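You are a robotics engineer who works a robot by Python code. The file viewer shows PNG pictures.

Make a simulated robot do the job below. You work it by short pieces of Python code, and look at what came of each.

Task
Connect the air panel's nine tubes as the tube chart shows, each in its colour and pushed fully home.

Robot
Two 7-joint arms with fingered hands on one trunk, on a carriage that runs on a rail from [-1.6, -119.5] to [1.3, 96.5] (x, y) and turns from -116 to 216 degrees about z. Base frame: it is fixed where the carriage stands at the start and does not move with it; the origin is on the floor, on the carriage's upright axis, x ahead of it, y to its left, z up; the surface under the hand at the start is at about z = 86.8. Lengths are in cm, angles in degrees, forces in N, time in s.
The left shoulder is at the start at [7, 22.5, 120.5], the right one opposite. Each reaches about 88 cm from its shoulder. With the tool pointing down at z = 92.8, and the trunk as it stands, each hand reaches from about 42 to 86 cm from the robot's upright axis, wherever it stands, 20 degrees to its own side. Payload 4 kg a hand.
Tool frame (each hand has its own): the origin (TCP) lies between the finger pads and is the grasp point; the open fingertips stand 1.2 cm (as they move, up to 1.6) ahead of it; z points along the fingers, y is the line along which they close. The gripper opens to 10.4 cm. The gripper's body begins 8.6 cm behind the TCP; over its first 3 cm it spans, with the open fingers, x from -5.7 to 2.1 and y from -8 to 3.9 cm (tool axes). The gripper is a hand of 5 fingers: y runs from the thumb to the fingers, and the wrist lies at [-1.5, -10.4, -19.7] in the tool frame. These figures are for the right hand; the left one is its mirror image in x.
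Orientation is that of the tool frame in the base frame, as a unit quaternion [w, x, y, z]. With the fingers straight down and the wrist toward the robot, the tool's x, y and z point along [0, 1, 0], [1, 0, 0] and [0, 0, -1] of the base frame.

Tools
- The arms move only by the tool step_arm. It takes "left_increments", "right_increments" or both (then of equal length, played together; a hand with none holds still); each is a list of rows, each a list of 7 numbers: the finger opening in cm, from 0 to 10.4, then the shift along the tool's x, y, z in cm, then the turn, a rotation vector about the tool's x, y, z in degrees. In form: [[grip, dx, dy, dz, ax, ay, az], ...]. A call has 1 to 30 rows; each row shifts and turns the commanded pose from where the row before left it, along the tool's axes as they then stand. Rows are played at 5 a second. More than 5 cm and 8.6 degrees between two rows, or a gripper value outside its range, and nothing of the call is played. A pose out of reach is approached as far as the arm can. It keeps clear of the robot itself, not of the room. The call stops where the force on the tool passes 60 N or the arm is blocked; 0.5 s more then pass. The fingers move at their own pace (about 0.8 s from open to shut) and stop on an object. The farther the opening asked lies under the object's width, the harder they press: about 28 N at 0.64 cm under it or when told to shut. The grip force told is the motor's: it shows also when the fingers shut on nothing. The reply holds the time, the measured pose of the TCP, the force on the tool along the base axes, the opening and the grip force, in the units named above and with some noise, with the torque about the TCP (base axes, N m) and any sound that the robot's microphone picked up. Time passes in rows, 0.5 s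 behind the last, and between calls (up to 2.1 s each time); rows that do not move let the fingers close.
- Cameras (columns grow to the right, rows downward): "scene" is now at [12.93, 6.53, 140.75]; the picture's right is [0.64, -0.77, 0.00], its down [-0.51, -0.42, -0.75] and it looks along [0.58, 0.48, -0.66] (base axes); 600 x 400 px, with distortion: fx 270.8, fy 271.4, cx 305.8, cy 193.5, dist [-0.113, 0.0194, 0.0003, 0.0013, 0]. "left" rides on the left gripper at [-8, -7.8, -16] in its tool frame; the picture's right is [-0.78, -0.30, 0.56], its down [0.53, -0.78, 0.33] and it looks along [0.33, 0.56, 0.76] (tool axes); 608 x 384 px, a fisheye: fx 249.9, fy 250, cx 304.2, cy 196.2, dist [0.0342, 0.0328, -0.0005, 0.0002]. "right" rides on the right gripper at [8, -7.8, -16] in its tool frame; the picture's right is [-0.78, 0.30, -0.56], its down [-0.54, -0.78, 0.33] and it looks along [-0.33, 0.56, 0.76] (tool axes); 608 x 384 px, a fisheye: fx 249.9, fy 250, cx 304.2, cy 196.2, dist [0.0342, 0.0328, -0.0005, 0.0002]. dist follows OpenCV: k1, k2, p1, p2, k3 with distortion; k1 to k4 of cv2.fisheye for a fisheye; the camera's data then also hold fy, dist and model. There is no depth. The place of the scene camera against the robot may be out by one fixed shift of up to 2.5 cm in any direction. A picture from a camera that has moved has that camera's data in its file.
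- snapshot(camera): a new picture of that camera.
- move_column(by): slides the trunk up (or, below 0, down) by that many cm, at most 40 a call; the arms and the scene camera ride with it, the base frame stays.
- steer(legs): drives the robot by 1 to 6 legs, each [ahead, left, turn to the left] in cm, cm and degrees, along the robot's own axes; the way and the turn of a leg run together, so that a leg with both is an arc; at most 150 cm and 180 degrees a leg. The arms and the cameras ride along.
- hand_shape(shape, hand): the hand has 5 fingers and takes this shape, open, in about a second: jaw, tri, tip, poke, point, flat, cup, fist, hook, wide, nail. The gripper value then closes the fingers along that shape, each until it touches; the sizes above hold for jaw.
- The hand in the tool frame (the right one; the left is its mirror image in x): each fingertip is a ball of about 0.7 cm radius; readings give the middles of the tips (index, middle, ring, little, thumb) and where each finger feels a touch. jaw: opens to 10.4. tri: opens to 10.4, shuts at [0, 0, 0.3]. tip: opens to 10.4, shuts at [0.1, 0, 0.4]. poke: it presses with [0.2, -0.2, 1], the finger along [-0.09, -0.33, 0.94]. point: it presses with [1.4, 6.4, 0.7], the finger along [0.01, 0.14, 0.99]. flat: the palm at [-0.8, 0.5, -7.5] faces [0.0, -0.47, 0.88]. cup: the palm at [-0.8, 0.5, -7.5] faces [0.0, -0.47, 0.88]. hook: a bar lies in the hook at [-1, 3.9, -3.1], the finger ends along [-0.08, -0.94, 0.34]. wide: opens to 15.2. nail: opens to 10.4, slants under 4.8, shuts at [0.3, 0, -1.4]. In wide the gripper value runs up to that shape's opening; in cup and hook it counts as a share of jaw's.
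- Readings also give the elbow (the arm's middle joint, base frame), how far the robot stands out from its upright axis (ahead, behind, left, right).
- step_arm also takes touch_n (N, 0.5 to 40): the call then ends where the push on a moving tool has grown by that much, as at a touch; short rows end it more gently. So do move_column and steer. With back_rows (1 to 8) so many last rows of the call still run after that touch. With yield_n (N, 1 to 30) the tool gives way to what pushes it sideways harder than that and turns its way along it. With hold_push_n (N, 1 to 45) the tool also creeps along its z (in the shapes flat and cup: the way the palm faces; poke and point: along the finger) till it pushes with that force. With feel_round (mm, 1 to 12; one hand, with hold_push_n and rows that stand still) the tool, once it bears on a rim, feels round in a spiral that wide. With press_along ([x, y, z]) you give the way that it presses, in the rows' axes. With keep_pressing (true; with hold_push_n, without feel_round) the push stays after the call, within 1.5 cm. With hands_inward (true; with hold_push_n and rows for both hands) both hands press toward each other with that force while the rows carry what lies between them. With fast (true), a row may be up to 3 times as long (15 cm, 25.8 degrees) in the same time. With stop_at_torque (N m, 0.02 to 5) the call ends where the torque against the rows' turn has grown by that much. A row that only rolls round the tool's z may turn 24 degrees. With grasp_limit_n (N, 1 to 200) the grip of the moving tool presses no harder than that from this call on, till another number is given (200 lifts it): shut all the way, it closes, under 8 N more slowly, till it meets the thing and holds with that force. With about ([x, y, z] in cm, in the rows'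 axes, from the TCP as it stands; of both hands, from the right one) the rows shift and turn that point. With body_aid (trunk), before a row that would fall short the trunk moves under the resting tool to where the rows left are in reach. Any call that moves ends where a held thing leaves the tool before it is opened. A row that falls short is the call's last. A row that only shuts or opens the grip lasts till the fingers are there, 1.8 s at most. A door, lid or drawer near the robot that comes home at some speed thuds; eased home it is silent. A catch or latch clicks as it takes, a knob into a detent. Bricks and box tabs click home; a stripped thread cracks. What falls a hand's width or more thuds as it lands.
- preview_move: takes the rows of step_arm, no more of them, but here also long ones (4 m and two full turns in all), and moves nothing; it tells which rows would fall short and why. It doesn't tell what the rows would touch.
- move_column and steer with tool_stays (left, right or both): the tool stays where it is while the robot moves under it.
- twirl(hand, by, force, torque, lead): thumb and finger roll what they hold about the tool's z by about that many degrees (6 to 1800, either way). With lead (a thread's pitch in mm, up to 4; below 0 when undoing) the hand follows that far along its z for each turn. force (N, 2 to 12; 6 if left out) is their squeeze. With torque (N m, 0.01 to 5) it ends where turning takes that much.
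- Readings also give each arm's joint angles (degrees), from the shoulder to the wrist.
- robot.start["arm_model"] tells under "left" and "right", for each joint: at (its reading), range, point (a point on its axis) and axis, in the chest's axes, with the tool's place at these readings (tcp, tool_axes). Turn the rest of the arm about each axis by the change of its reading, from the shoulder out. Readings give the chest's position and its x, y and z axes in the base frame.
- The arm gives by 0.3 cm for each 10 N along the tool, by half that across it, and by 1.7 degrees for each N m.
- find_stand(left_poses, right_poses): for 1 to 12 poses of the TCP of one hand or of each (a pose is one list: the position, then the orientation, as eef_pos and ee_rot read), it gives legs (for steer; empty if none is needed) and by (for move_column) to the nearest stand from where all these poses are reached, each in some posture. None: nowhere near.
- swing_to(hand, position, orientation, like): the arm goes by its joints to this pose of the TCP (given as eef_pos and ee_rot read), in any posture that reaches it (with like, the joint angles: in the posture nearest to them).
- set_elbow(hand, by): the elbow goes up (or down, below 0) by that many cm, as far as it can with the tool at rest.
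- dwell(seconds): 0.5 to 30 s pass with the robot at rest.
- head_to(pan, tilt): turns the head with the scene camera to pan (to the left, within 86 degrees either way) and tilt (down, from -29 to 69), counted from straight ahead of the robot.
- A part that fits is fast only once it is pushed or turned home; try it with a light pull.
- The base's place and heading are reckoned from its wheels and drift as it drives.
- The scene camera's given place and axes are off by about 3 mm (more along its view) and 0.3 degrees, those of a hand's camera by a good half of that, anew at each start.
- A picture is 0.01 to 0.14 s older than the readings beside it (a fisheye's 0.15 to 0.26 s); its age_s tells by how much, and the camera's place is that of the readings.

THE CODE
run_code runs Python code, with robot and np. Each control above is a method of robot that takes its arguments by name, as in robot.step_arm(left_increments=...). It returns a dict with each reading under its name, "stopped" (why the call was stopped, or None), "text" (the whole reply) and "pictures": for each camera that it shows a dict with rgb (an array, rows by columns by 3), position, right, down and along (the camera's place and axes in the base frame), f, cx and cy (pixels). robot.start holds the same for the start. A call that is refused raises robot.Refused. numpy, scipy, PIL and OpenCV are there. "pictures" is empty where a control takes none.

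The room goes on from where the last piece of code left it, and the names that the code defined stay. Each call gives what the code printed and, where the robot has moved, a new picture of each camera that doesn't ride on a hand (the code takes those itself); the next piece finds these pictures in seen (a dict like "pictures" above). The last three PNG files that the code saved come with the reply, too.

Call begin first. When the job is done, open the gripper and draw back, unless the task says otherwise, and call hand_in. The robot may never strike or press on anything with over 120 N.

Request:
begin()

```text
The code runs in /workdir/runs/start0.
time: 0.0
left_eef_pos: [40.26, 47.76, 109.38]
left_ee_rot: [0.0, 0.707, 0.707, 0.0]
left_ft_force: [-0.3, -1.0, -0.4]
left_wrist_torque: [0.01, -0.01, 0.04]
left_grip_width: 10.36
left_gripper_force: 0.1
left_shape: jaw
left_fingertips: [[-0.59, 5.77, 0.28], [1.07, 5.94, 0.43], [2.81, 6.02, 0.06], [4.31, 5.67, -1.92], [0.05, -5.91, 0.22]]
left_joint angles: [-13.1, 67.3, 48.5, 120.5, 75.7, -94.1, 12.7]
left_elbow: [5.48, 54.54, 108.61]
right_eef_pos: [62.27, 2.14, 114.47]
right_ee_rot: [-0.001, 0.706, 0.708, 0.0]
right_ft_force: [0.3, -0.3, -0.6]
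right_wrist_torque: [-0.01, -0.02, -0.02]
right_grip_width: 10.35
right_gripper_force: 0.1
right_shape: jaw
right_fingertips: [[0.66, 5.8, 0.29], [-1.14, 5.92, 0.37], [-2.78, 5.92, 0.04], [-4.27, 5.67, -1.93], [0.02, -5.92, 0.17]]
right_joint angles: [96.5, 12.1, -75.3, 82.1, -120.4, 92.6, -114.6]
right_elbow: [39.96, -27.69, 125.03]
trunk travel left (down, up): [-70.0, 24.0]
robot x, y, heading: [0.15, 0.07, 0.1]
stands out: [70.0, 22.8, 118.6, 141.7]
chest position: [-0.02, -0.0, 120.52]
chest axes: [[1.0, 0.0, 0.0], [0.0, 1.0, 0.0], [0.0, 0.0, 1.0]]
head pan, tilt: [39.5, 41.5]
at 0 s; pictures: scene
```

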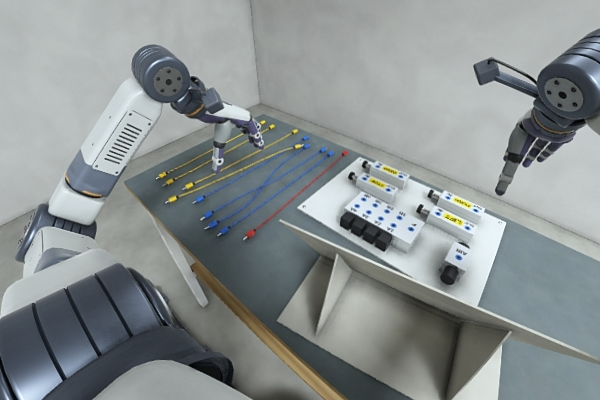

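```python
import json, time
from PIL import Image
print({k:v for k,v in robot.start.items() if k not in ('pictures','text')})
print([m for m in dir(robot) if not m.startswith('_')])
for c in ['scene','left','right']:
    r=robot.snapshot(camera=c)
    p=r['pictures'][c]
    print({k:v for k,v in p.items() if k!='rgb'})
    Image.fromarray(p['rgb']).resize((p['rgb'].shape[1]*2,p['rgb'].shape[0]*2),Image.LANCZOS).save(f'{c}.png')
```

```text
{'stopped': None, 'time': 0.0, 'left_eef_pos': [40.26, 47.76, 109.38], 'left_ee_rot': [0.0, 0.707, 0.707, 0.0], 'left_ft_force': [-0.3, -1.0, -0.4], 'left_wrist_torque': [0.01, -0.01, 0.04], 'left_grip_width': 10.36, 'left_gripper_force': 0.1, 'left_shape': 'jaw', 'left_fingertips': [[-0.59, 5.77, 0.28], [1.07, 5.94, 0.43], [2.81, 6.02, 0.06], [4.31, 5.67, -1.92], [0.05, -5.91, 0.22]], 'left_joint angles': [-13.1, 67.3, 48.5, 120.5, 75.7, -94.1, 12.7], 'left_elbow': [5.48, 54.54, 108.61], 'right_eef_pos': [62.27, 2.14, 114.47], 'right_ee_rot': [-0.001, 0.706, 0.708, 0.0], 'right_ft_force': [0.3, -0.3, -0.6], 'right_wrist_torque': [-0.01, -0.02, -0.02], 'right_grip_width': 10.35, 'right_gripper_force': 0.1, 'right_shape': 'jaw', 'right_fingertips': [[0.66, 5.8, 0.29], [-1.14, 5.92, 0.37], [-2.78, 5.92, 0.04], [-4.27, 5.67, -1.93], [0.02, -5.92, 0.17]], 'right_joint angles': [96.5, 12.1, -75.3, 82.1, -120.4, 92.6, -114.6], 'right_elbow': [39.96, -27.69, 125.03], 'trunk travel left (down, up)': [-70.0, 24.0], 'robot x, y, heading': [0.15, 0.07, 0.1], 'stands out': [70.0, 22.8, 118.6, 141.7], 'chest position': [-0.02, -0.0, 120.52], 'chest axes': [[1.0, 0.0, 0.0], [0.0, 1.0, 0.0], [0.0, 0.0, 1.0]], 'head pan, tilt': [39.5, 41.5], 'arm_model': {'left': {'at': [-13.06, 67.27, 48.53, 120.53, 75.71, -94.06, 12.69], 'range': [[-66.0, 170.0], [-23.0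, 147.0], [-147.0, 147.0], [2.0, 144.0], [-164.0, 164.0], [-115.0, 115.0], [-172.0, 172.0]], 'point': [[7.0, 15.5, 0.0], [7.0, 22.5, 0.0], [6.11, 31.91, -3.84], [5.63, 54.44, -11.75], [13.82, 54.08, -5.29], [29.8, 49.31, 8.69], [33.11, 49.31, 4.29]], 'axis': [[0.0, -1.0, 0.0], [0.9742, 0.0, -0.2259], [0.0873, -0.9224, 0.3764], [0.5919, -0.2559, -0.7643], [-0.7345, 0.2192, -0.6422], [-0.1755, -0.9756, -0.1322], [-0.6019, 0.0, 0.7986]], 'slides': [False, False, False, False, False, False, False], 'tcp': [40.25, 47.81, -11.04], 'tool_axes': [[0.0001, 1.0, 0.0001], [1.0, -0.0001, 0.0001], [0.0001, 0.0001, -1.0]]}, 'right': {'at': [96.55, 12.07, -75.35, 82.11, -120.45, 92.64, -114.6], 'range': [[-66.0, 170.0], [-23.0, 147.0], [-147.0, 147.0], [2.0, 144.0], [-164.0, 164.0], [-115.0, 115.0], [-172.0, 172.0]], 'point': [[7.0, -15.5, 0.0], [7.0, -22.5, 0.0], [16.91, -24.63, 1.14], [40.37, -27.72, 4.34], [45.36, -19.09, 7.43], [51.98, 0.68, 13.67], [55.28, 0.68, 9.28]], 'axis': [[0.0, -1.0, 0.0], [0.1141, 0.0, -0.9935], [0.9715, -0.2091, 0.1116], [-0.1629, -0.2473, 0.9551], [0.304, 0.9084, 0.2871], [-0.7267, 0.4159, -0.5468], [0.6014, 0.0005, -0.7989]], 'slides': [False, False, False, False, False, False, False], 'tcp': [62.41, 2.19, -6.06], 'tool_axes': [[-0.0006, 1.0, 0.0002], [1.0, 0.0006, -0.0005], [-0.0005, 0.0002, -1.0]]}}}
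['Refused', 'start']
{'position': array([ 12.93,   6.53, 140.75]), 'right': array([ 0.6357, -0.7719,  0.    ]), 'down': array([-0.5118, -0.4214, -0.7487]), 'along': array([ 0.5779,  0.4759, -0.663 ]), 'f': 270.8, 'cx': 305.8, 'cy': 193.5, 'fy': 271.4, 'dist': array([-0.113 ,  0.0194,  0.0003,  0.0013,  0.    ]), 'model': 'radial', 'age_s': 0.121}
{'position': array([ 32.47,  39.94, 125.45]), 'right': array([-0.2952, -0.7761, -0.5572]), 'down': array([-0.7764,  0.5349, -0.3335]), 'along': array([ 0.5569,  0.3341, -0.7604]), 'f': 249.9, 'cx': 304.2, 'cy': 196.2, 'fy': 250.0, 'dist': array([ 0.0342,  0.0328, -0.0005,  0.0002]), 'model': 'fisheye', 'age_s': 0.227}
{'position': array([ 54.55,  10.27, 130.42]), 'right': array([ 0.298 , -0.7755,  0.5566]), 'down': array([-0.7757, -0.5365, -0.3323]), 'along': array([ 0.5564, -0.3326, -0.7615]), 'f': 249.9, 'cx': 304.2, 'cy': 196.2, 'fy': 250.0, 'dist': array([ 0.0342,  0.0328, -0.0005,  0.0002]), 'model': 'fisheye', 'age_s': 0.22}
at 0 s; pictures: scene.png, left.png, right.png
```

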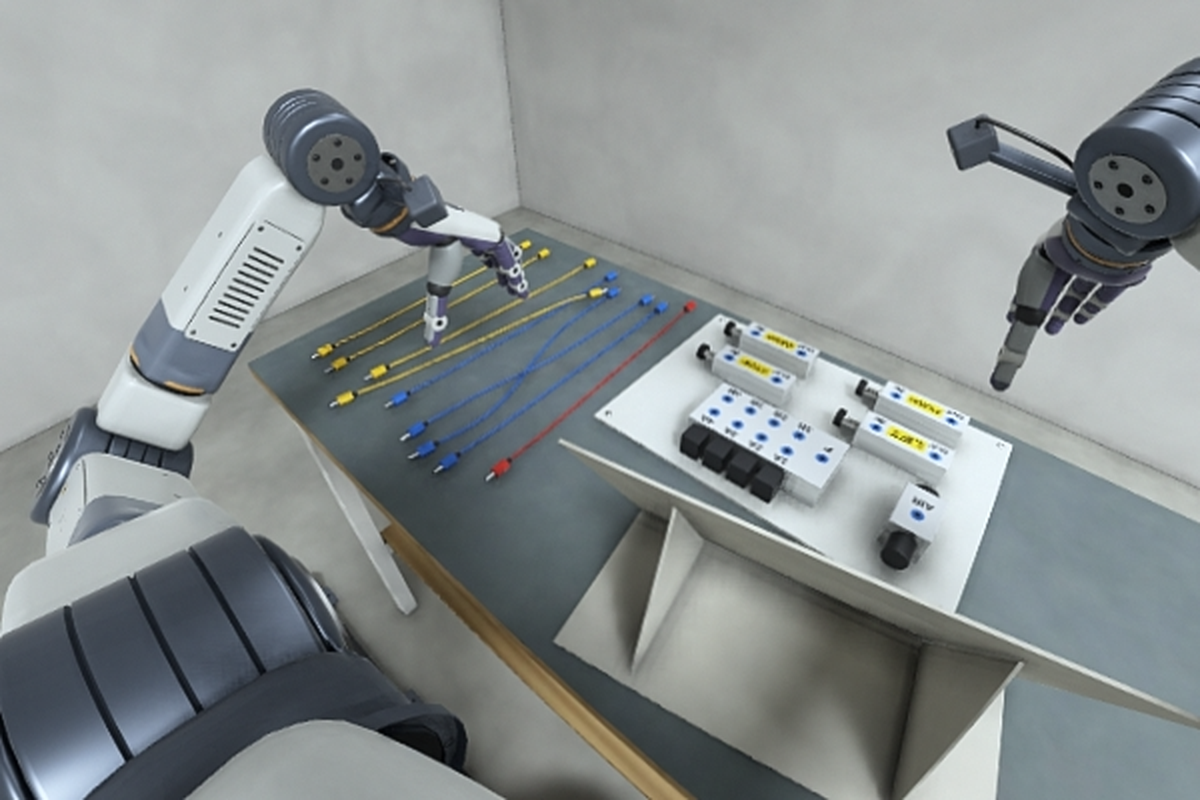

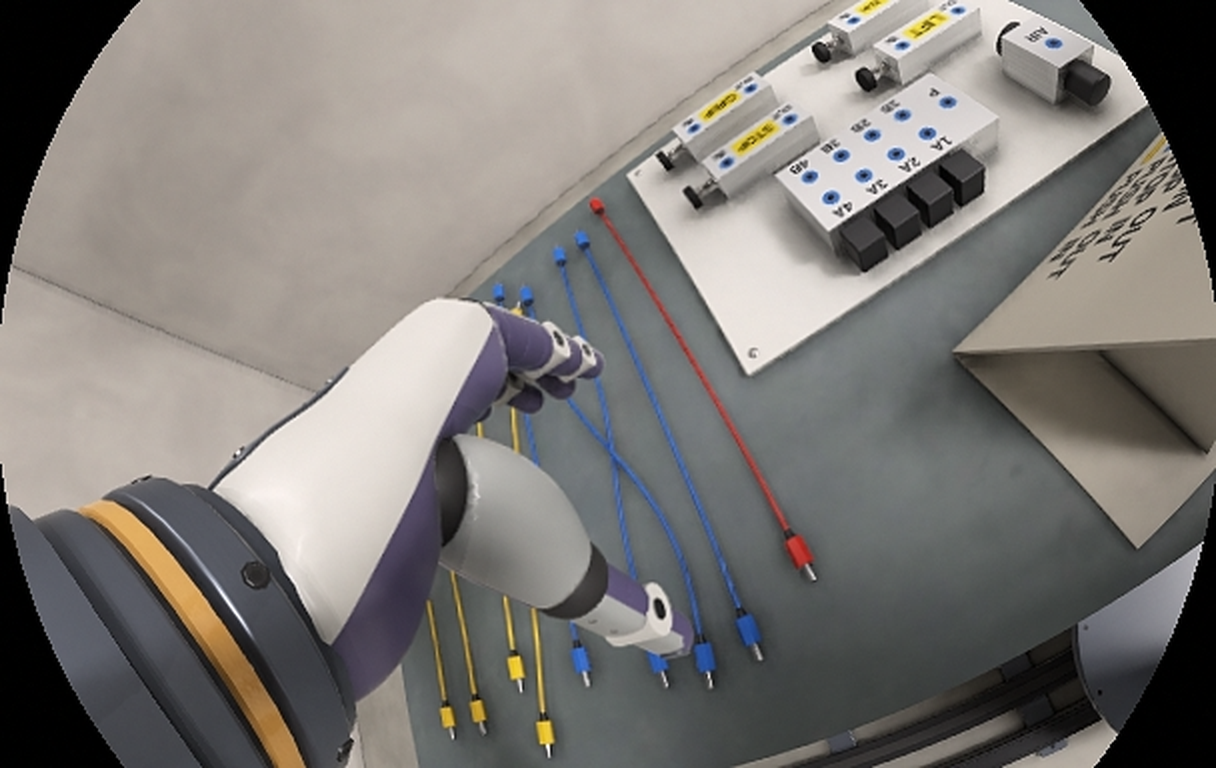

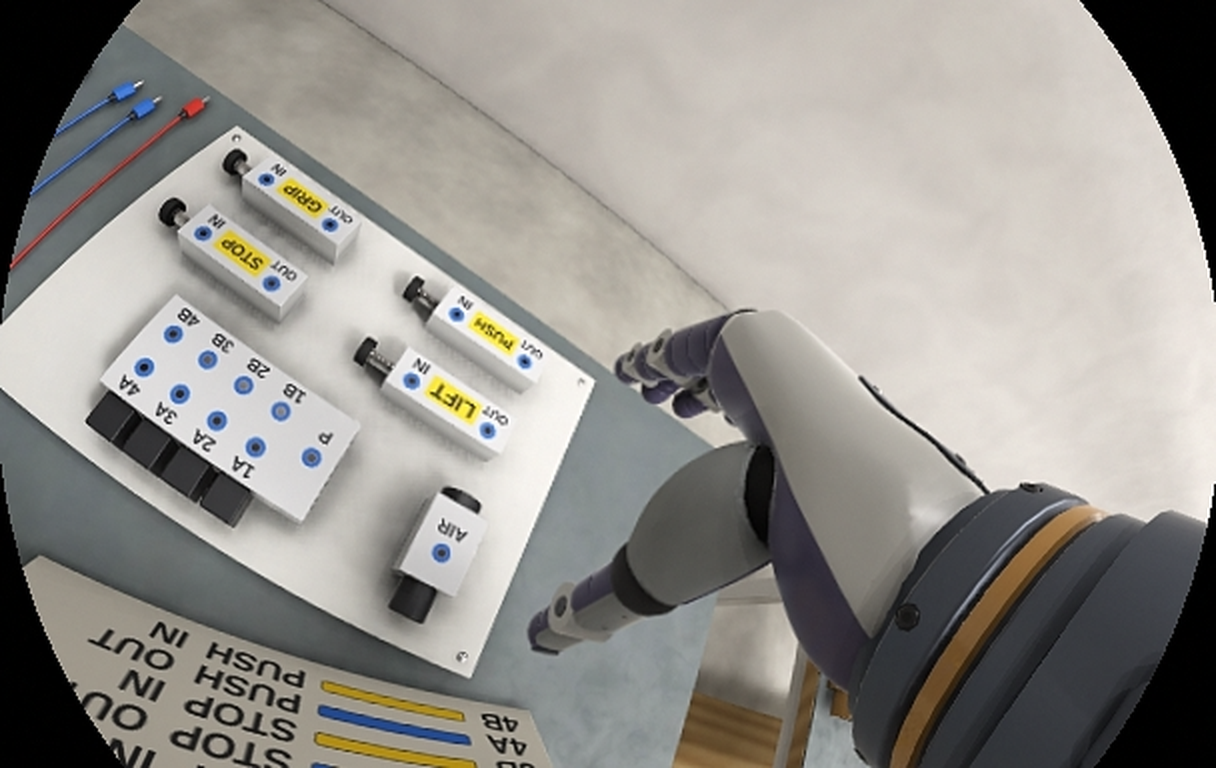

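```python
lib = r'''
import numpy as np, cv2, time
from PIL import Image, ImageDraw
from scipy.spatial.transform import Rotation as Rot, Slerp
np.set_printoptions(precision=2,suppress=True,linewidth=160)
S={}
def upd(r):
    for k,v in r.items():
        if k not in('pictures','text'): S[k]=v
    return r
def q2R(q): return Rot.from_quat([q[1],q[2],q[3],q[0]]).as_matrix()
def R2q(R):
    q=Rot.from_matrix(R).as_quat(); return [float(q[3]),float(q[0]),float(q[1]),float(q[2])]
def pose(h): return np.array(S[h+'_eef_pos'],float), q2R(S[h+'_ee_rot'])
def unit(v): v=np.array(v,float); return v/np.linalg.norm(v)
def rv(axis,deg): return Rot.from_rotvec(unit(axis)*np.radians(deg)).as_matrix()
def camR(p): return np.array([p['right'],p['down'],p['along']],float)
def K(p): return np.array([[p['f'],0,p['cx']],[0,p.get('fy',p['f']),p['cy']],[0,0,1.]])
def proj(p,X):
    X=np.array(X,float); sh=X.shape[:-1]; X=X.reshape(-1,3)
    c=(X-np.array(p['position']))@camR(p).T
    d=p['dist']
    if p['model']=='fisheye':
        r=np.hypot(c[:,0],c[:,1])+1e-12; th=np.arctan2(r,c[:,2])
        td=th*(1+d[0]*th**2+d[1]*th**4+d[2]*th**6+d[3]*th**8)
        x=td*c[:,0]/r; y=td*c[:,1]/r
    else:
        z=np.maximum(c[:,2],1e-3); a=c[:,0]/z; b=c[:,1]/z; r2=a*a+b*b
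        k=1+d[0]*r2+d[1]*r2**2+d[4]*r2**3
        x=a*k+2*d[2]*a*b+d[3]*(r2+2*a*a); y=b*k+d[2]*(r2+2*b*b)+2*d[3]*a*b
    return np.stack([p['f']*x+p['cx'],p['fy']*y+p['cy']],-1).reshape(sh+(2,))
def ray(p,uv):
    uv=np.array(uv,float).reshape(-1,2)
    if p['model']=='fisheye':
        x=(uv[:,0]-p['cx'])/p['f']; y=(uv[:,1]-p['cy'])/p['fy']; td=np.hypot(x,y)+1e-12; th=td.copy(); d=p['dist']
        for _ in range(20):
            f=th*(1+d[0]*th**2+d[1]*th**4+d[2]*th**6+d[3]*th**8)-td
            th-=f/(1+3*d[0]*th**2+5*d[1]*th**4+7*d[2]*th**6+9*d[3]*th**8)
        c=np.stack([np.sin(th)*x/td,np.sin(th)*y/td,np.cos(th)],-1)
    else:
        n=cv2.undistortPointsIter(uv.reshape(-1,1,2),K(p),np.array(p['dist']),None,None,(3,50,1e-9)).reshape(-1,2)
        c=np.c_[n,np.ones(len(n))]; c/=np.linalg.norm(c,axis=1)[:,None]
    w=c@camR(p)
    return w[0] if len(w)==1 else w
def onz(p,uv,z):
    d=ray(p,uv); o=np.array(p['position'])
    return o+d*((z-o[2])/d[...,2])[...,None]
def tri(obs):
    A=np.zeros((3,3)); b=np.zeros(3)
    for p,uv in obs:
        d=ray(p,uv); M=np.eye(3)-np.outer(d,d); A+=M; b+=M@np.array(p['position'])
    X=np.linalg.solve(A,b)
    return X,[float(np.round(np.linalg.norm(proj(p,X)-uv),2)) for p,uv in obs]
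def snap(c):
    r=robot.snapshot(camera=c); p=dict(r['pictures'][c])
    upd(r)
    if c in('left','right'): p['tcp'],p['R']=pose(c)
    return p
def remap(p,X):
    m=proj(p,X).astype(np.float32)
    return cv2.remap(np.ascontiguousarray(p['rgb']),m[...,0],m[...,1],cv2.INTER_CUBIC)
def top(p,x0,x1,y0,y1,z,s=20,grid=5):
    # picture up = +x, picture left = +y
    xs=x1-np.arange(int((x1-x0)*s))/s; ys=y1-np.arange(int((y1-y0)*s))/s
    X=np.stack([np.repeat(xs[:,None],len(ys),1),np.repeat(ys[None],len(xs),0),np.full((len(xs),len(ys)),z)],-1)
    im=Image.fromarray(remap(p,X)); d=ImageDraw.Draw(im)
    if grid:
        for x in np.arange(np.ceil(x0/grid)*grid,x1,grid):
            v=(x1-x)*s; d.line([0,v,8,v],fill=(255,0,255)); d.text((10,v-5),'%g'%x,fill=(255,0,255))
            for y in np.arange(np.ceil(y0/grid)*grid,y1,grid):
                u=(y1-y)*s; d.line([u-2,v,u+2,v],fill=(255,0,255)); d.line([u,v-2,u,v+2],fill=(255,0,255))
        for y in np.arange(np.ceil(y0/grid)*grid,y1,grid):
            u=(y1-y)*s; d.line([u,0,u,8],fill=(255,0,255)); d.text((u-5,10),'%g'%y,fill=(255,0,255))
    return im
def view(p,target,fov=40,n=700,up=(0,0,1),m=None):
    m=m or n
    o=np.array(p['position']); a=unit(np.array(target)-o); r=unit(np.cross(a,up)); dn=np.cross(a,r)
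    f=n/2/np.tan(np.radians(fov/2)); u,v=np.meshgrid(np.arange(n)-n/2,np.arange(m)-m/2)
    X=o+10*(a+u[...,None]/f*r+v[...,None]/f*dn)
    return dict(rgb=remap(p,X),position=o,right=r,down=dn,along=a,f=f,fy=f,cx=n/2,cy=m/2,dist=np.zeros(5),model='radial')
def show(p,name,s=2,marks=None,box=None):
    im=Image.fromarray(p['rgb']); x0=y0=0
    if box: im=im.crop(box); x0,y0=box[:2]
    im=im.resize((int(im.width*s),int(im.height*s)),Image.BICUBIC); d=ImageDraw.Draw(im)
    if marks is not None:
        for X in marks:
            u,v=proj(p,X); u=(u-x0+.5)*s-.5; v=(v-y0+.5)*s-.5
            d.line([u-4,v,u+4,v],fill=(0,255,0)); d.line([u,v-4,u,v+4],fill=(0,255,0))
    if name: im.save(name+'.png')
    return im
def hcat(ims,name=None):
    W=sum(i.width for i in ims); H=max(i.height for i in ims); o=Image.new('RGB',(W,H)); x=0
    for i in ims: o.paste(i,(x,0)); x+=i.width
    if name:o.save(name+'.png')
    return o
def vcat(ims,name=None):
    H=sum(i.height for i in ims); W=max(i.width for i in ims); o=Image.new('RGB',(W,H)); y=0
    for i in ims: o.paste(i,(0,y)); y+=i.height
    if name:o.save(name+'.png')
    return o
def st(h):
    print(h,'t',S['time'],'pos',S[h+'_eef_pos'],'q',S[h+'_ee_rot'],'F',S[h+'_ft_force'],'w',S[h+'_grip_width'],'gf',S[h+'_gripper_force'],'J',S[h+'_joint angles'],'stop',S.get('stopped'))
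def rows_to(p0,R0,p1,R1,g,step=3.,ang=7.):
    p1=np.array(p1,float); w=Rot.from_matrix(R0.T@R1).as_rotvec()
    n=max(1,int(np.ceil(max(np.linalg.norm(p1-p0)/step,np.degrees(np.linalg.norm(w))/ang))))
    rows=[]; R=R0.copy(); dR=Rot.from_rotvec(w/n).as_matrix()
    for i in range(n):
        rows.append([float(g)]+[float(x) for x in R.T@(p1-p0)/n]+[float(x) for x in np.degrees(w/n)]); R=R@dR
    return rows
'''
open('lib.py','w').write(lib); exec(lib)
upd(robot.start)
P0={c:snap(c) for c in ['scene','left','right']}
top(P0['scene'],20,90,-30,90,86.8,s=10).save('a.png')
top(P0['left'],20,90,-30,90,86.8,s=10).save('b.png')
top(P0['right'],20,90,-30,90,86.8,s=10).save('c.png')
print(robot.snapshot(camera='left').keys())
```

```text
dict_keys(['stopped', 'text', 'taken', 'pictures'])
at 0 s; pictures: a.png, b.png, c.png
```

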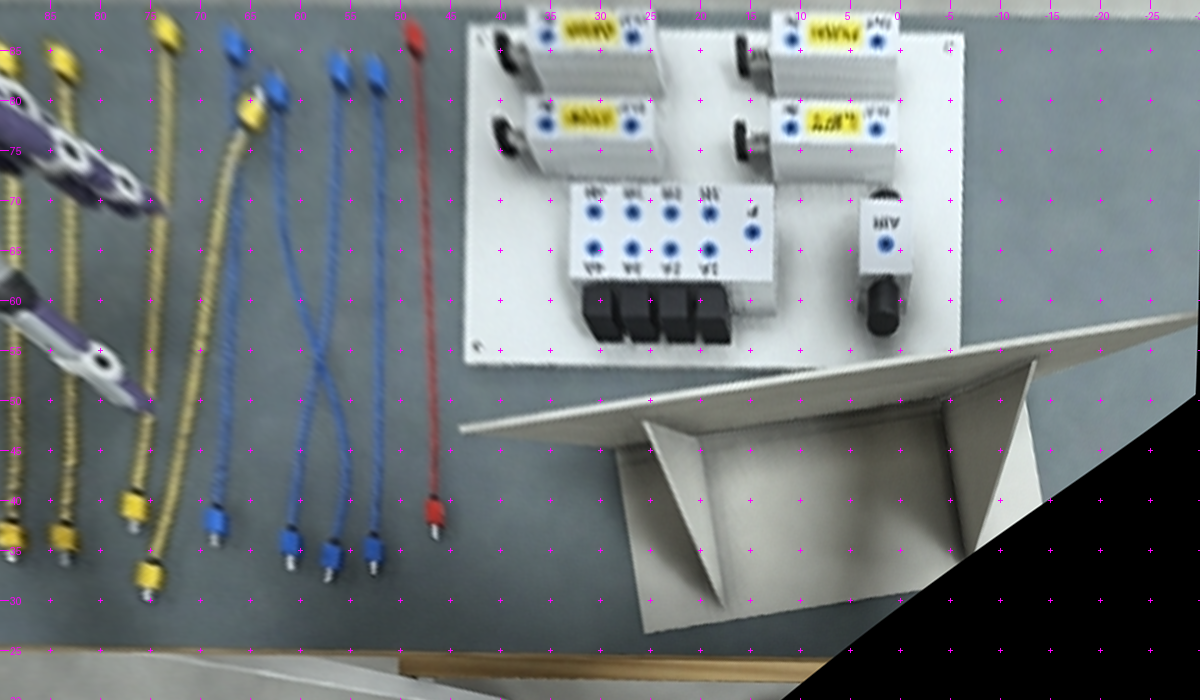

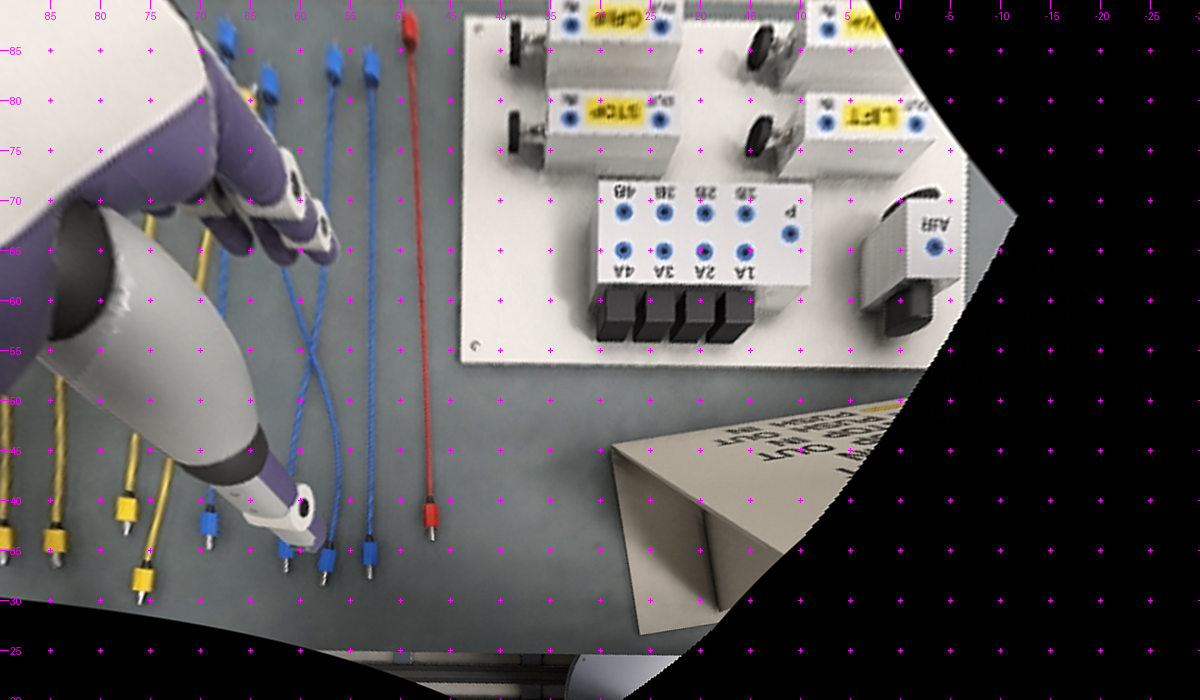

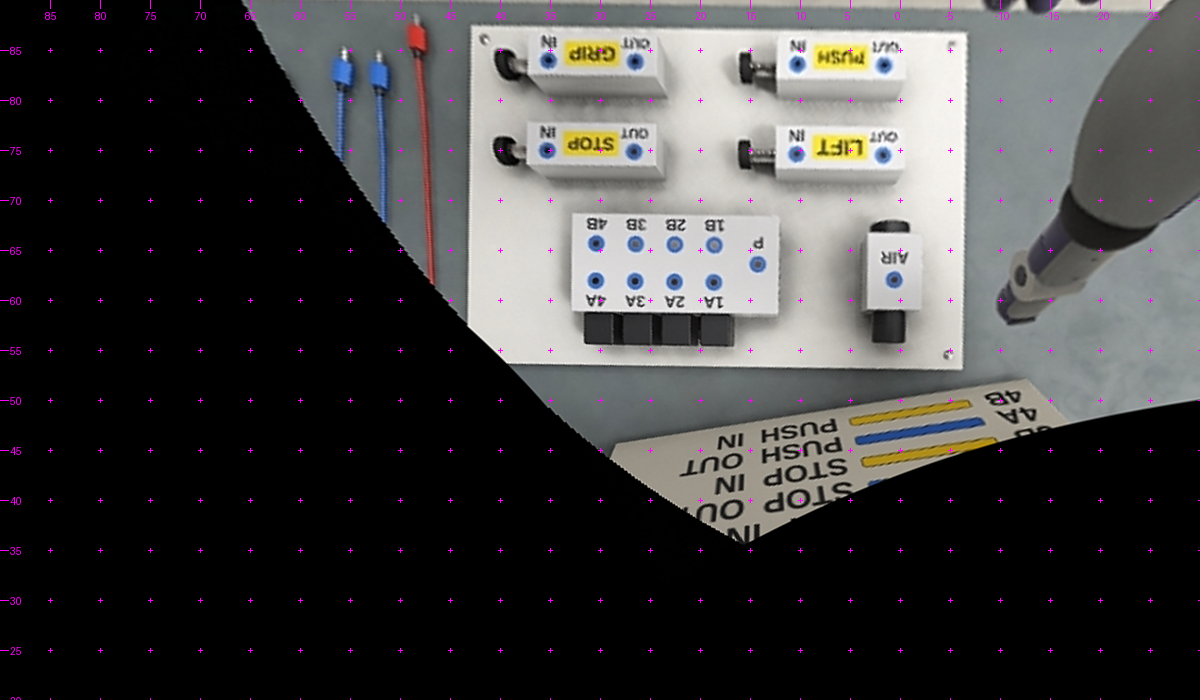

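```python
lib2=r'''
AM=robot.start['arm_model']
from scipy.optimize import least_squares
def fk(h,J,allp=False):
    m=AM[h]; R=np.eye(3); t=np.zeros(3); pts=[]
    for i in range(7):
        pt=np.array(m['point'][i]); ax=unit(m['axis'][i])
        pts.append(R@pt+t)
        Ri=Rot.from_rotvec(ax*np.radians(J[i]-m['at'][i])).as_matrix()
        t=t+R@(pt-Ri@pt); R=R@Ri
    p=R@np.array(m['tcp'])+t; Rt=R@np.array(m['tool_axes']).T
    return (p,Rt,np.array(pts)) if allp else (p,Rt)
def chest(): return np.array(S['chest position'],float), np.array(S['chest axes'],float).T
def ik(h,p,R,J0,ch=None,w=0.002,marg=3):
    c,C=ch or chest(); pl=C.T@(np.array(p)-c); Rl=C.T@R
    rg=np.array(AM[h]['range']); J0=np.clip(J0,rg[:,0]+marg+.01,rg[:,1]-marg-.01)
    def f(J):
        a,b=fk(h,J); return np.r_[a-pl,20*Rot.from_matrix(Rl.T@b).as_rotvec(),w*(J-J0)]
    s=least_squares(f,J0,bounds=(rg[:,0]+marg,rg[:,1]-marg),max_nfev=60)
    return s.x,np.linalg.norm(s.fun[:6])
def fkw(h,J,ch=None):
    c,C=ch or chest(); p,R,pts=fk(h,J,True); return C@p+c,C@R,pts@C.T+c
'''
open('lib2.py','w').write(lib2); exec(lib2)
print(fkw('left',S['left_joint angles']))
# ports from the top views
def back(name,x,y): return proj(P0[name],[x,y,86.8])
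pp={'4B':[(68.9,30.6),(68.9,27.6),(65.7,30.4)],'4A':[(65.1,30.7),(65.0,27.7),(61.9,30.5)],'1A':[(65.1,19.1),(64.8,15.5),(61.8,18.7)],'P':[(66.8,14.8),(66.7,11.0),(63.6,14.3)],'AIR':[(65.6,1.5),(65.3,-3.5),(62.0,0.6)],'STOPIN':[(77.6,35.4),(78.1,33.0),(75.0,35.3)],'LIFTOUT':[(77.1,2.4),(77.7,-1.6),(74.5,1.7)],'GRIPIN':[(86.4,35.3),(87.4,32.8),(84.0,35.2)]}
for k,v in pp.items():
    o=[(P0[n],back(n,*xy)) for n,xy in zip(['scene','left','right'],v)]
    print(k,tri(o[1:]),tri(o))
print(robot.preview_move(right_increments=[[10.4,0,0,0,0,0,90]])['text'])
print(robot.preview_move(right_increments=[[10.4,0,0,0,0,0,-90]])['text'])
```

```text
(array([ 40.22,  47.83, 109.44]), array([[-0.,  1., -0.],
       [ 1.,  0.,  0.],
       [ 0., -0., -1.]]), array([[  6.98,  15.5 , 120.52],
       [  6.98,  22.5 , 120.52],
       [  6.09,  31.91, 116.69],
       [  5.61,  54.45, 108.79],
       [ 13.8 ,  54.09, 115.24],
       [ 29.8 ,  49.31, 129.19],
       [ 33.1 ,  49.32, 124.79]]))
4B (array([64.89, 28.76, 90.76]), [1.36, 1.63]) (array([64.87, 28.79, 90.74]), [0.27, 1.4, 1.61])
4A (array([61.43, 28.84, 90.75]), [1.36, 1.62]) (array([61.4 , 28.89, 90.72]), [0.36, 1.46, 1.58])
1A (array([61.26, 18.01, 90.86]), [0.85, 1.05]) (array([61.22, 18.06, 90.87]), [0.42, 0.84, 1.17])
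P (array([62.89, 14.02, 90.92]), [0.91, 1.14]) (array([62.85, 14.08, 90.88]), [0.58, 1.04, 1.19])
AIR (array([61.29,  1.67, 91.44]), [0.46, 0.59]) (array([61.22,  1.78, 91.45]), [0.86, 0.57, 0.98])
STOPIN (array([73.6 , 33.52, 90.31]), [1.32, 1.59]) (array([73.6 , 33.55, 90.24]), [0.3, 1.47, 1.44])
LIFTOUT (array([72.9 ,  2.57, 90.72]), [0.93, 1.15]) (array([72.87,  2.59, 90.59]), [0.83, 1.27, 1.02])
GRIPIN (array([81.85, 33.37, 90.41]), [1.21, 1.47]) (array([81.84, 33.41, 90.32]), [0.48, 1.46, 1.23])
right hand would fall short: row 1 (row 1: the arm would meet the robot's body; short by 0.0 cm and 6.0 degrees; the last pose is in reach with the trunk moved by 5.0 cm; with body_aid the robot looks for a place from which the rows are in reach)
right fingertips at the last pose, as now bent (base frame): [[63.0, -3.6, 114.1], [61.3, -3.7, 114.0], [59.6, -3.7, 114.4], [58.1, -3.5, 116.3], [62.4, 8.1, 114.2]]
right hand would fall short: row 1 (row 1: joint 7 at its end (1 is at the shoulder); short by 0.0 cm and 39.0 degrees; another posture of the arm reaches the last pose; with body_aid the robot looks for a place from which the rows are in reach)
right fingertips at the last pose, as now bent (base frame): [[61.8, 8.0, 114.1], [63.5, 8.1, 114.0], [65.2, 8.1, 114.4], [66.7, 7.9, 116.3], [62.4, -3.7, 114.2]]
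at 0 s; pictures: scene
```

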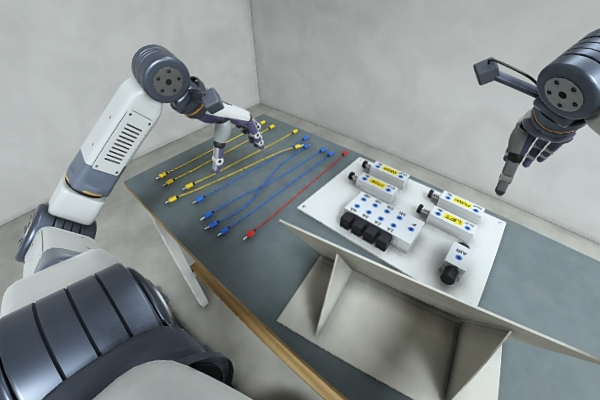

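```python
lib3=r'''
CMD={}
def step(h,rows,**kw):
    r=None
    for i in range(0,len(rows),30):
        r=upd(robot.step_arm(**{h+'_increments':rows[i:i+30]},**kw))
        if r['stopped']: print('STOP',r['stopped']); break
    return r
G={'left':10.4,'right':10.4}
def go(h,p,R=None,g=None,stp=3.,ang=7.,hold=0,**kw):
    p0,R0=pose(h)
    if R is None:R=R0
    if g is not None: G[h]=g
    rows=rows_to(p0,R0,p,R,G[h],stp,ang)+[[G[h],0,0,0,0,0,0]]*hold
    r=step(h,rows,**kw)
    p1,R1=pose(h); e=np.linalg.norm(p1-p); ea=np.degrees(Rot.from_matrix(R1.T@R).magnitude())
    if e>0.5 or ea>2: print('  off by',np.round(p1-p,2),round(ea,1))
    return r
def prev(h,poses,g=None):
    p0,R0=pose(h); rows=[]
    for p,R in poses:
        rows+=rows_to(p0,R0,p,R,G[h] if g is None else g,30,45); p0,R0=np.array(p,float),R
    return robot.preview_move(**{h+'_increments':rows})['text']
RD=np.array([[0,1,0],[1,0,0],[0,0,-1.]]).T
'''
open('lib3.py','w').write(lib3); exec(lib3)
r=upd(robot.move_column(by=8)); print(r['text'])
Rt=rv([0,0,1],-80)@RD
print(prev('right',[([66,0,120],Rt)]))
```

```text
time: 1.6
left_eef_pos: [40.35, 47.63, 117.46]
left_ee_rot: [0.0, 0.707, 0.707, 0.0]
left_ft_force: [-0.5, 0.1, 0.1]
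left_wrist_torque: [-0.02, 0.03, 0.0]
left_grip_width: 10.36
left_gripper_force: 0.1
left_shape: jaw
left_fingertips: [[-0.59, 5.77, 0.28], [1.07, 5.94, 0.43], [2.81, 6.02, 0.06], [4.31, 5.67, -1.92], [0.05, -5.91, 0.22]]
left_joint angles: [-12.9, 67.6, 48.6, 120.4, 76.0, -94.2, 12.8]
left_elbow: [5.83, 54.51, 116.53]
right_eef_pos: [62.47, 2.16, 122.29]
right_ee_rot: [-0.001, 0.706, 0.708, -0.001]
right_ft_force: [0.5, 1.1, 0.5]
right_wrist_torque: [0.03, 0.01, -0.03]
right_grip_width: 10.35
right_gripper_force: 0.1
right_shape: jaw
right_fingertips: [[0.66, 5.8, 0.29], [-1.14, 5.92, 0.37], [-2.78, 5.92, 0.04], [-4.27, 5.67, -1.93], [0.02, -5.92, 0.17]]
right_joint angles: [96.7, 12.0, -75.2, 81.9, -120.4, 92.8, -114.7]
right_elbow: [40.27, -27.65, 132.58]
trunk travel left (down, up): [-78.0, 16.0]
robot x, y, heading: [0.15, 0.07, 0.1]
stands out: [70.1, 22.8, 118.6, 141.7]
chest position: [0.0, -0.01, 128.21]
chest axes: [[1.0, 0.0, -0.0005], [0.0, 1.0, -0.0002], [0.0005, 0.0002, 1.0]]
head pan, tilt: [39.5, 41.5]
every row is in reach
right fingertips at the last pose, as now bent (base frame): [[67.5, -5.6, 119.9], [65.9, -6.0, 119.8], [64.2, -6.3, 120.2], [62.7, -6.3, 122.1], [64.9, 5.8, 120.0]]
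at 2 s; pictures: scene
```

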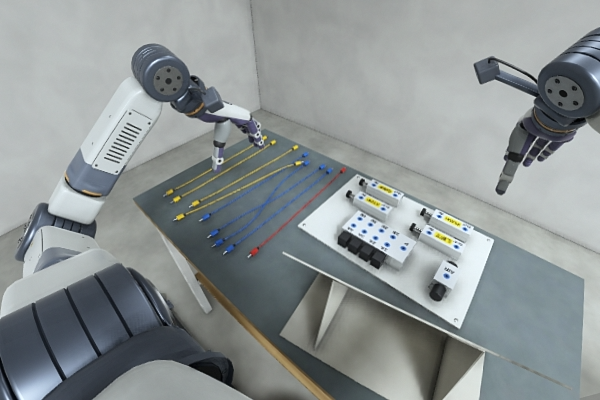

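```python
go('right',[66,0,120],Rt); st('right')
p=snap('right'); show(p,'a')
v=view(p,[42,7,99],75,900); show(v,'b',1)
```

```text
right t 4.5 pos [65.85, 0.02, 120.09] q [0.001, 0.996, 0.087, 0.0] F [-0.3, -0.2, -0.3] w 10.35 gf 0.0 J [103.0, -18.8, -96.2, 23.0, -109.7, 114.7, -67.6] stop None
at 5 s; pictures: scene, a.png, b.png
```

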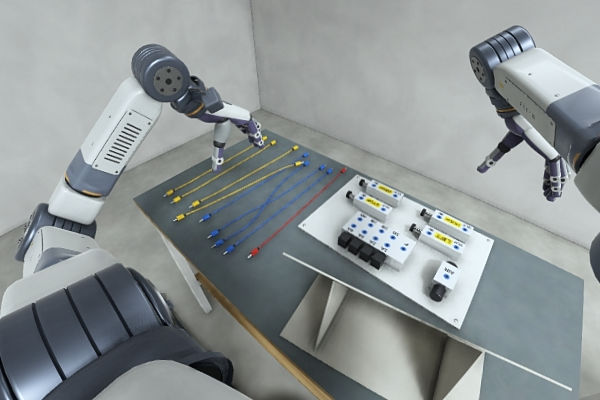

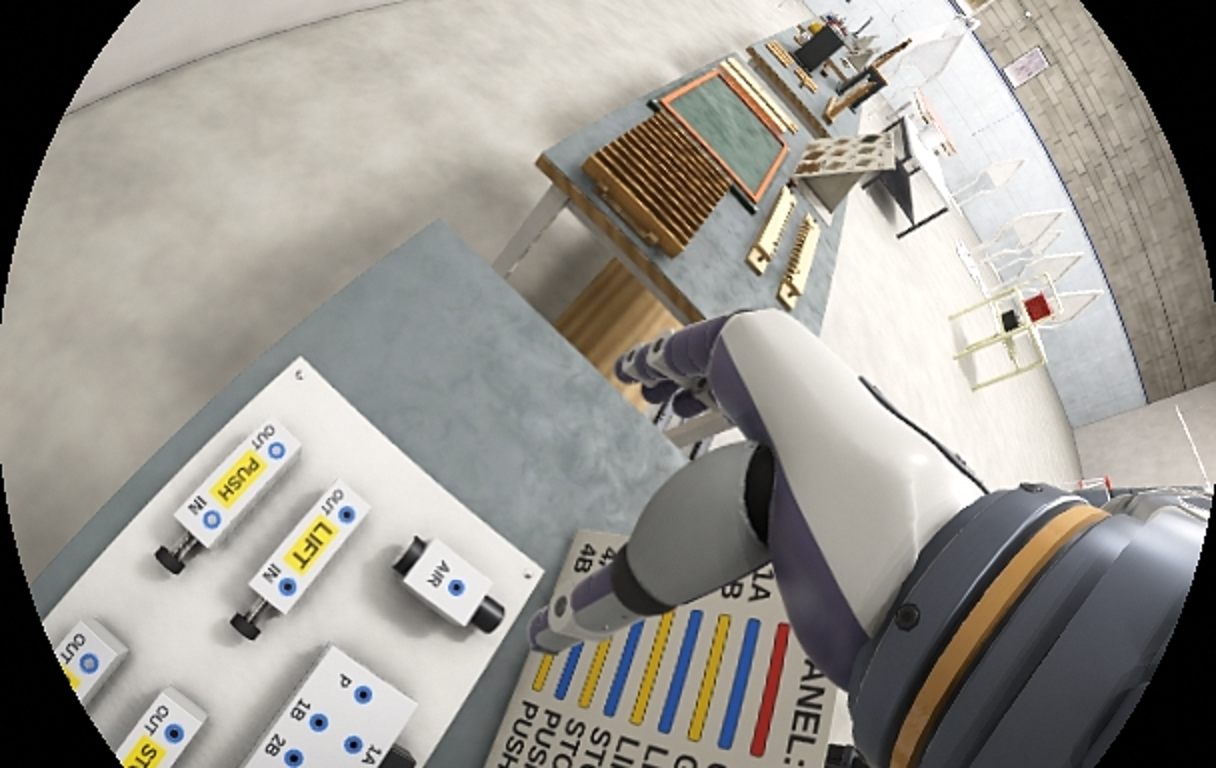

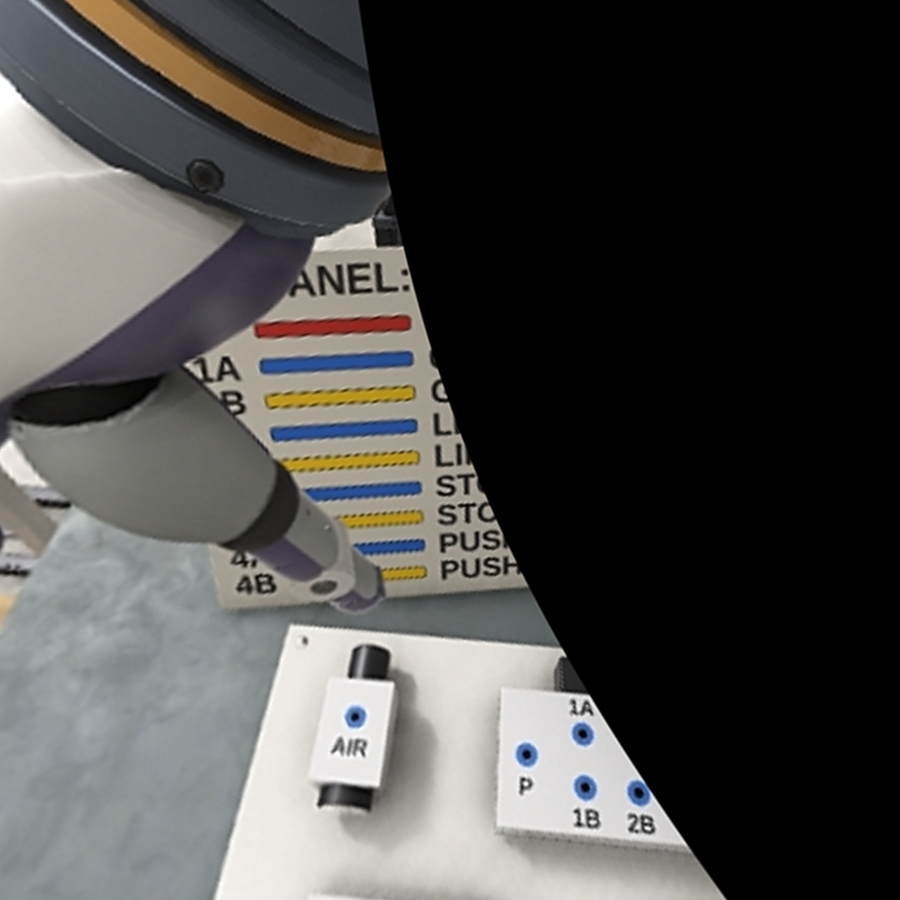

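```python
go('right',[62,-22,124],RD); st('right')
Rl=rv([0,0,1],-100)@RD
print(prev('left',[([62,47,118],RD),([62,30,116],Rl)]))
```

```text
right t 7.4 pos [61.98, -21.92, 124.15] q [0.001, 0.708, 0.706, 0.001] F [-0.2, 0.6, 0.3] w 10.36 gf 0.1 J [110.5, 47.3, -92.4, 96.3, -103.2, 76.9, -129.1] stop None
every row is in reach
left fingertips at the last pose, as now bent (base frame): [[60.4, 24.4, 115.7], [62.1, 24.0, 115.6], [63.7, 23.6, 116.0], [65.3, 23.6, 117.9], [63.1, 35.8, 115.8]]
at 7 s; pictures: scene
```

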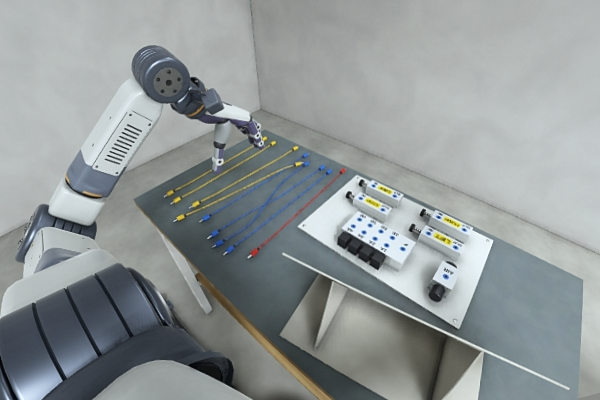

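```python
go('left',[62,47,118],RD); pA=snap('left')
Rl=rv([0,0,1],-115)@RD
print(prev('left',[([66,25,112],Rl)]))
go('left',[64,28,116],rv([0,0,1],-100)@RD); st('left')
p=snap('left'); pB=p; show(p,'a')
v=view(p,[42,7,99],70,900); show(v,'b',1)
```

```text
left hand would fall short: row 3 (row 3: joint 1, 5 at its end (1 is at the shoulder); short by 6.3 cm and 31.0 degrees; another posture of the arm reaches the last pose; with body_aid the robot looks for a place from which the rows are in reach)
left fingertips at the last pose, as now bent (base frame): [[63.2, 19.6, 111.7], [64.7, 18.8, 111.6], [66.2, 18.0, 112.0], [67.7, 17.7, 113.9], [68.7, 30.0, 111.8]]
  off by [-0.15  0.46 -0.02] 5.1
left t 14.1 pos [63.85, 28.46, 115.98] q [0.002, 0.999, -0.043, 0.002] F [1.2, -0.3, 0.5] w 10.38 gf 0.1 J [-66.5, 146.6, 46.6, 48.1, 162.0, -84.0, -94.6] stop None
at 14 s; pictures: scene, a.png, b.png
```

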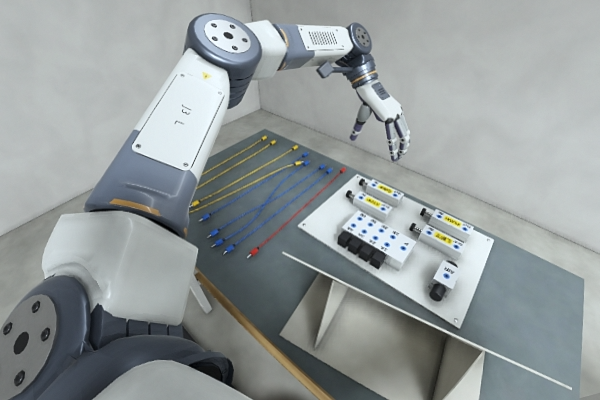

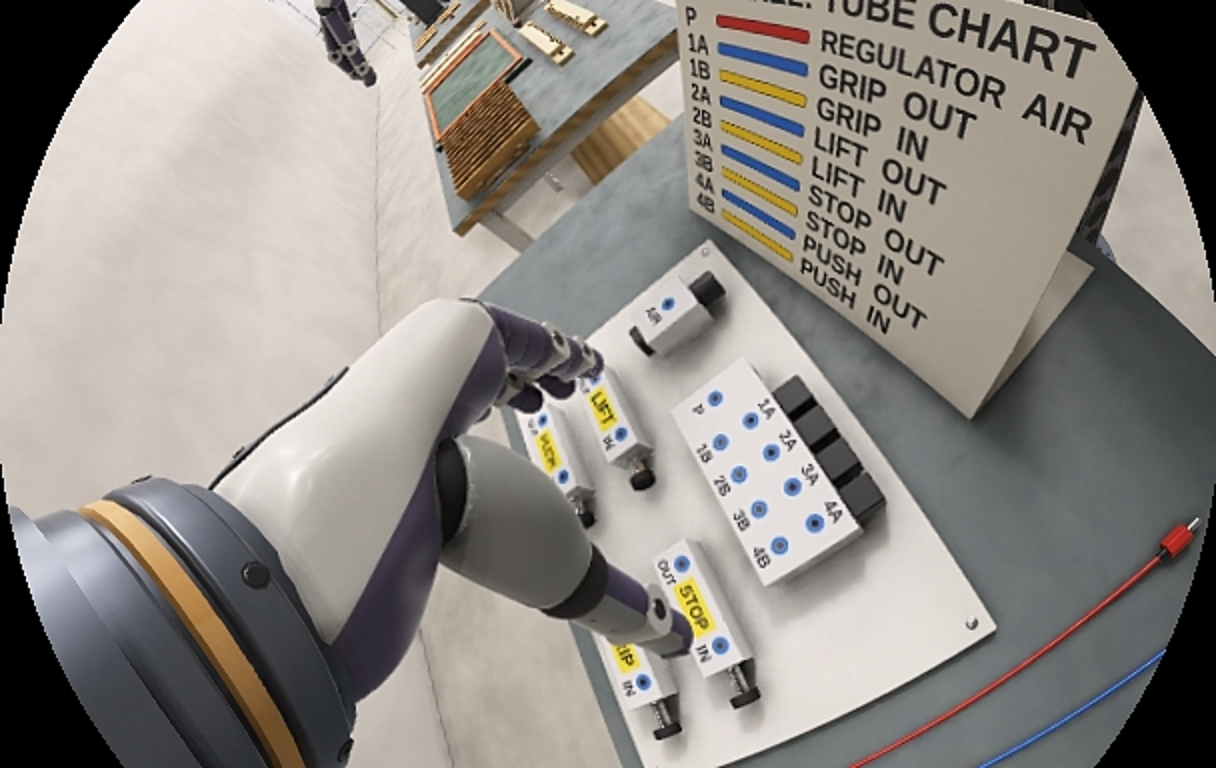

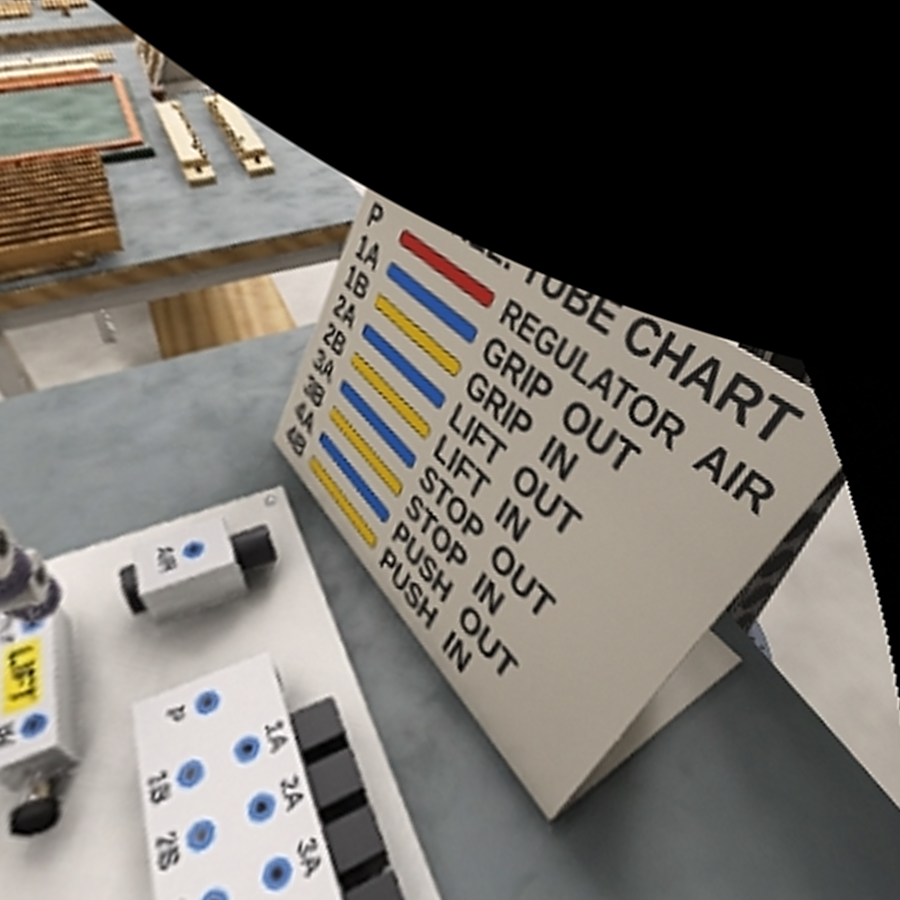

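```python
go('left',[60,30,118],rv([0,0,1],-40)@RD); st('left')
ims=[];ims2=[]
for sh in ['jaw','tri','tip','nail']:
    r=upd(robot.hand_shape(shape=sh,hand='left')); print(sh,'open',S['left_fingertips'])
    G['left']=1.7; step('left',[[1.7,0,0,0,0,0,0]]*3); print(sh,S['left_grip_width'],S['left_fingertips'])
    p=snap('scene'); ims.append(Image.fromarray(view(p,np.array(S['left_eef_pos'])+[0,0,6],30,380)['rgb']))
    p=snap('left'); ims2.append(show(p,None,1.5,box=(150,130,404,384)))
vcat([hcat(ims),hcat(ims2)],'a')
```

```text
left t 16.2 pos [59.95, 30.19, 118.01] q [0.001, 0.906, 0.424, 0.003] F [-0.2, -0.4, -0.2] w 10.38 gf 0.1 J [-40.6, 130.0, 32.5, 90.6, 136.5, -41.4, -27.6] stop None
jaw open [[-0.59, 5.77, 0.28], [1.07, 5.94, 0.43], [2.81, 6.02, 0.06], [4.31, 5.67, -1.92], [0.05, -5.91, 0.22]]
jaw 1.56 [[-0.53, 1.48, 0.34], [1.03, 1.61, 0.38], [2.76, 1.6, -0.03], [4.39, 1.78, -1.23], [-0.02, -1.62, 0.25]]
tri open [[-0.92, 5.83, 0.27], [0.87, 5.77, 0.42], [2.52, -0.71, -5.16], [3.69, -0.91, -5.65], [-0.01, -5.85, 0.25]]
tri 1.65 [[-0.92, 1.46, 0.46], [0.79, 1.5, 0.38], [2.53, -0.76, -5.67], [3.71, -0.8, -6.2], [0.04, -1.55, 0.31]]
tip open [[-0.16, 5.87, 0.2], [1.0, -0.37, -4.32], [2.53, -0.76, -5.67], [3.71, -0.8, -6.2], [-0.1, -5.78, 0.17]]
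tip 1.33 [[-0.13, 1.51, 0.44], [0.93, -0.39, -4.72], [2.49, -0.72, -5.46], [3.71, -0.83, -6.03], [0.03, -1.56, 0.27]]
nail open [[0.05, 5.81, 0.15], [0.93, -0.39, -4.72], [2.49, -0.72, -5.46], [3.71, -0.83, -6.03], [-0.03, -5.81, 0.18]]
nail 1.71 [[-0.29, 1.53, -1.36], [0.93, -0.39, -4.72], [2.49, -0.72, -5.46], [3.68, -0.74, -6.17], [-0.37, -1.62, -1.48]]
at 29 s; pictures: scene, a.png
```

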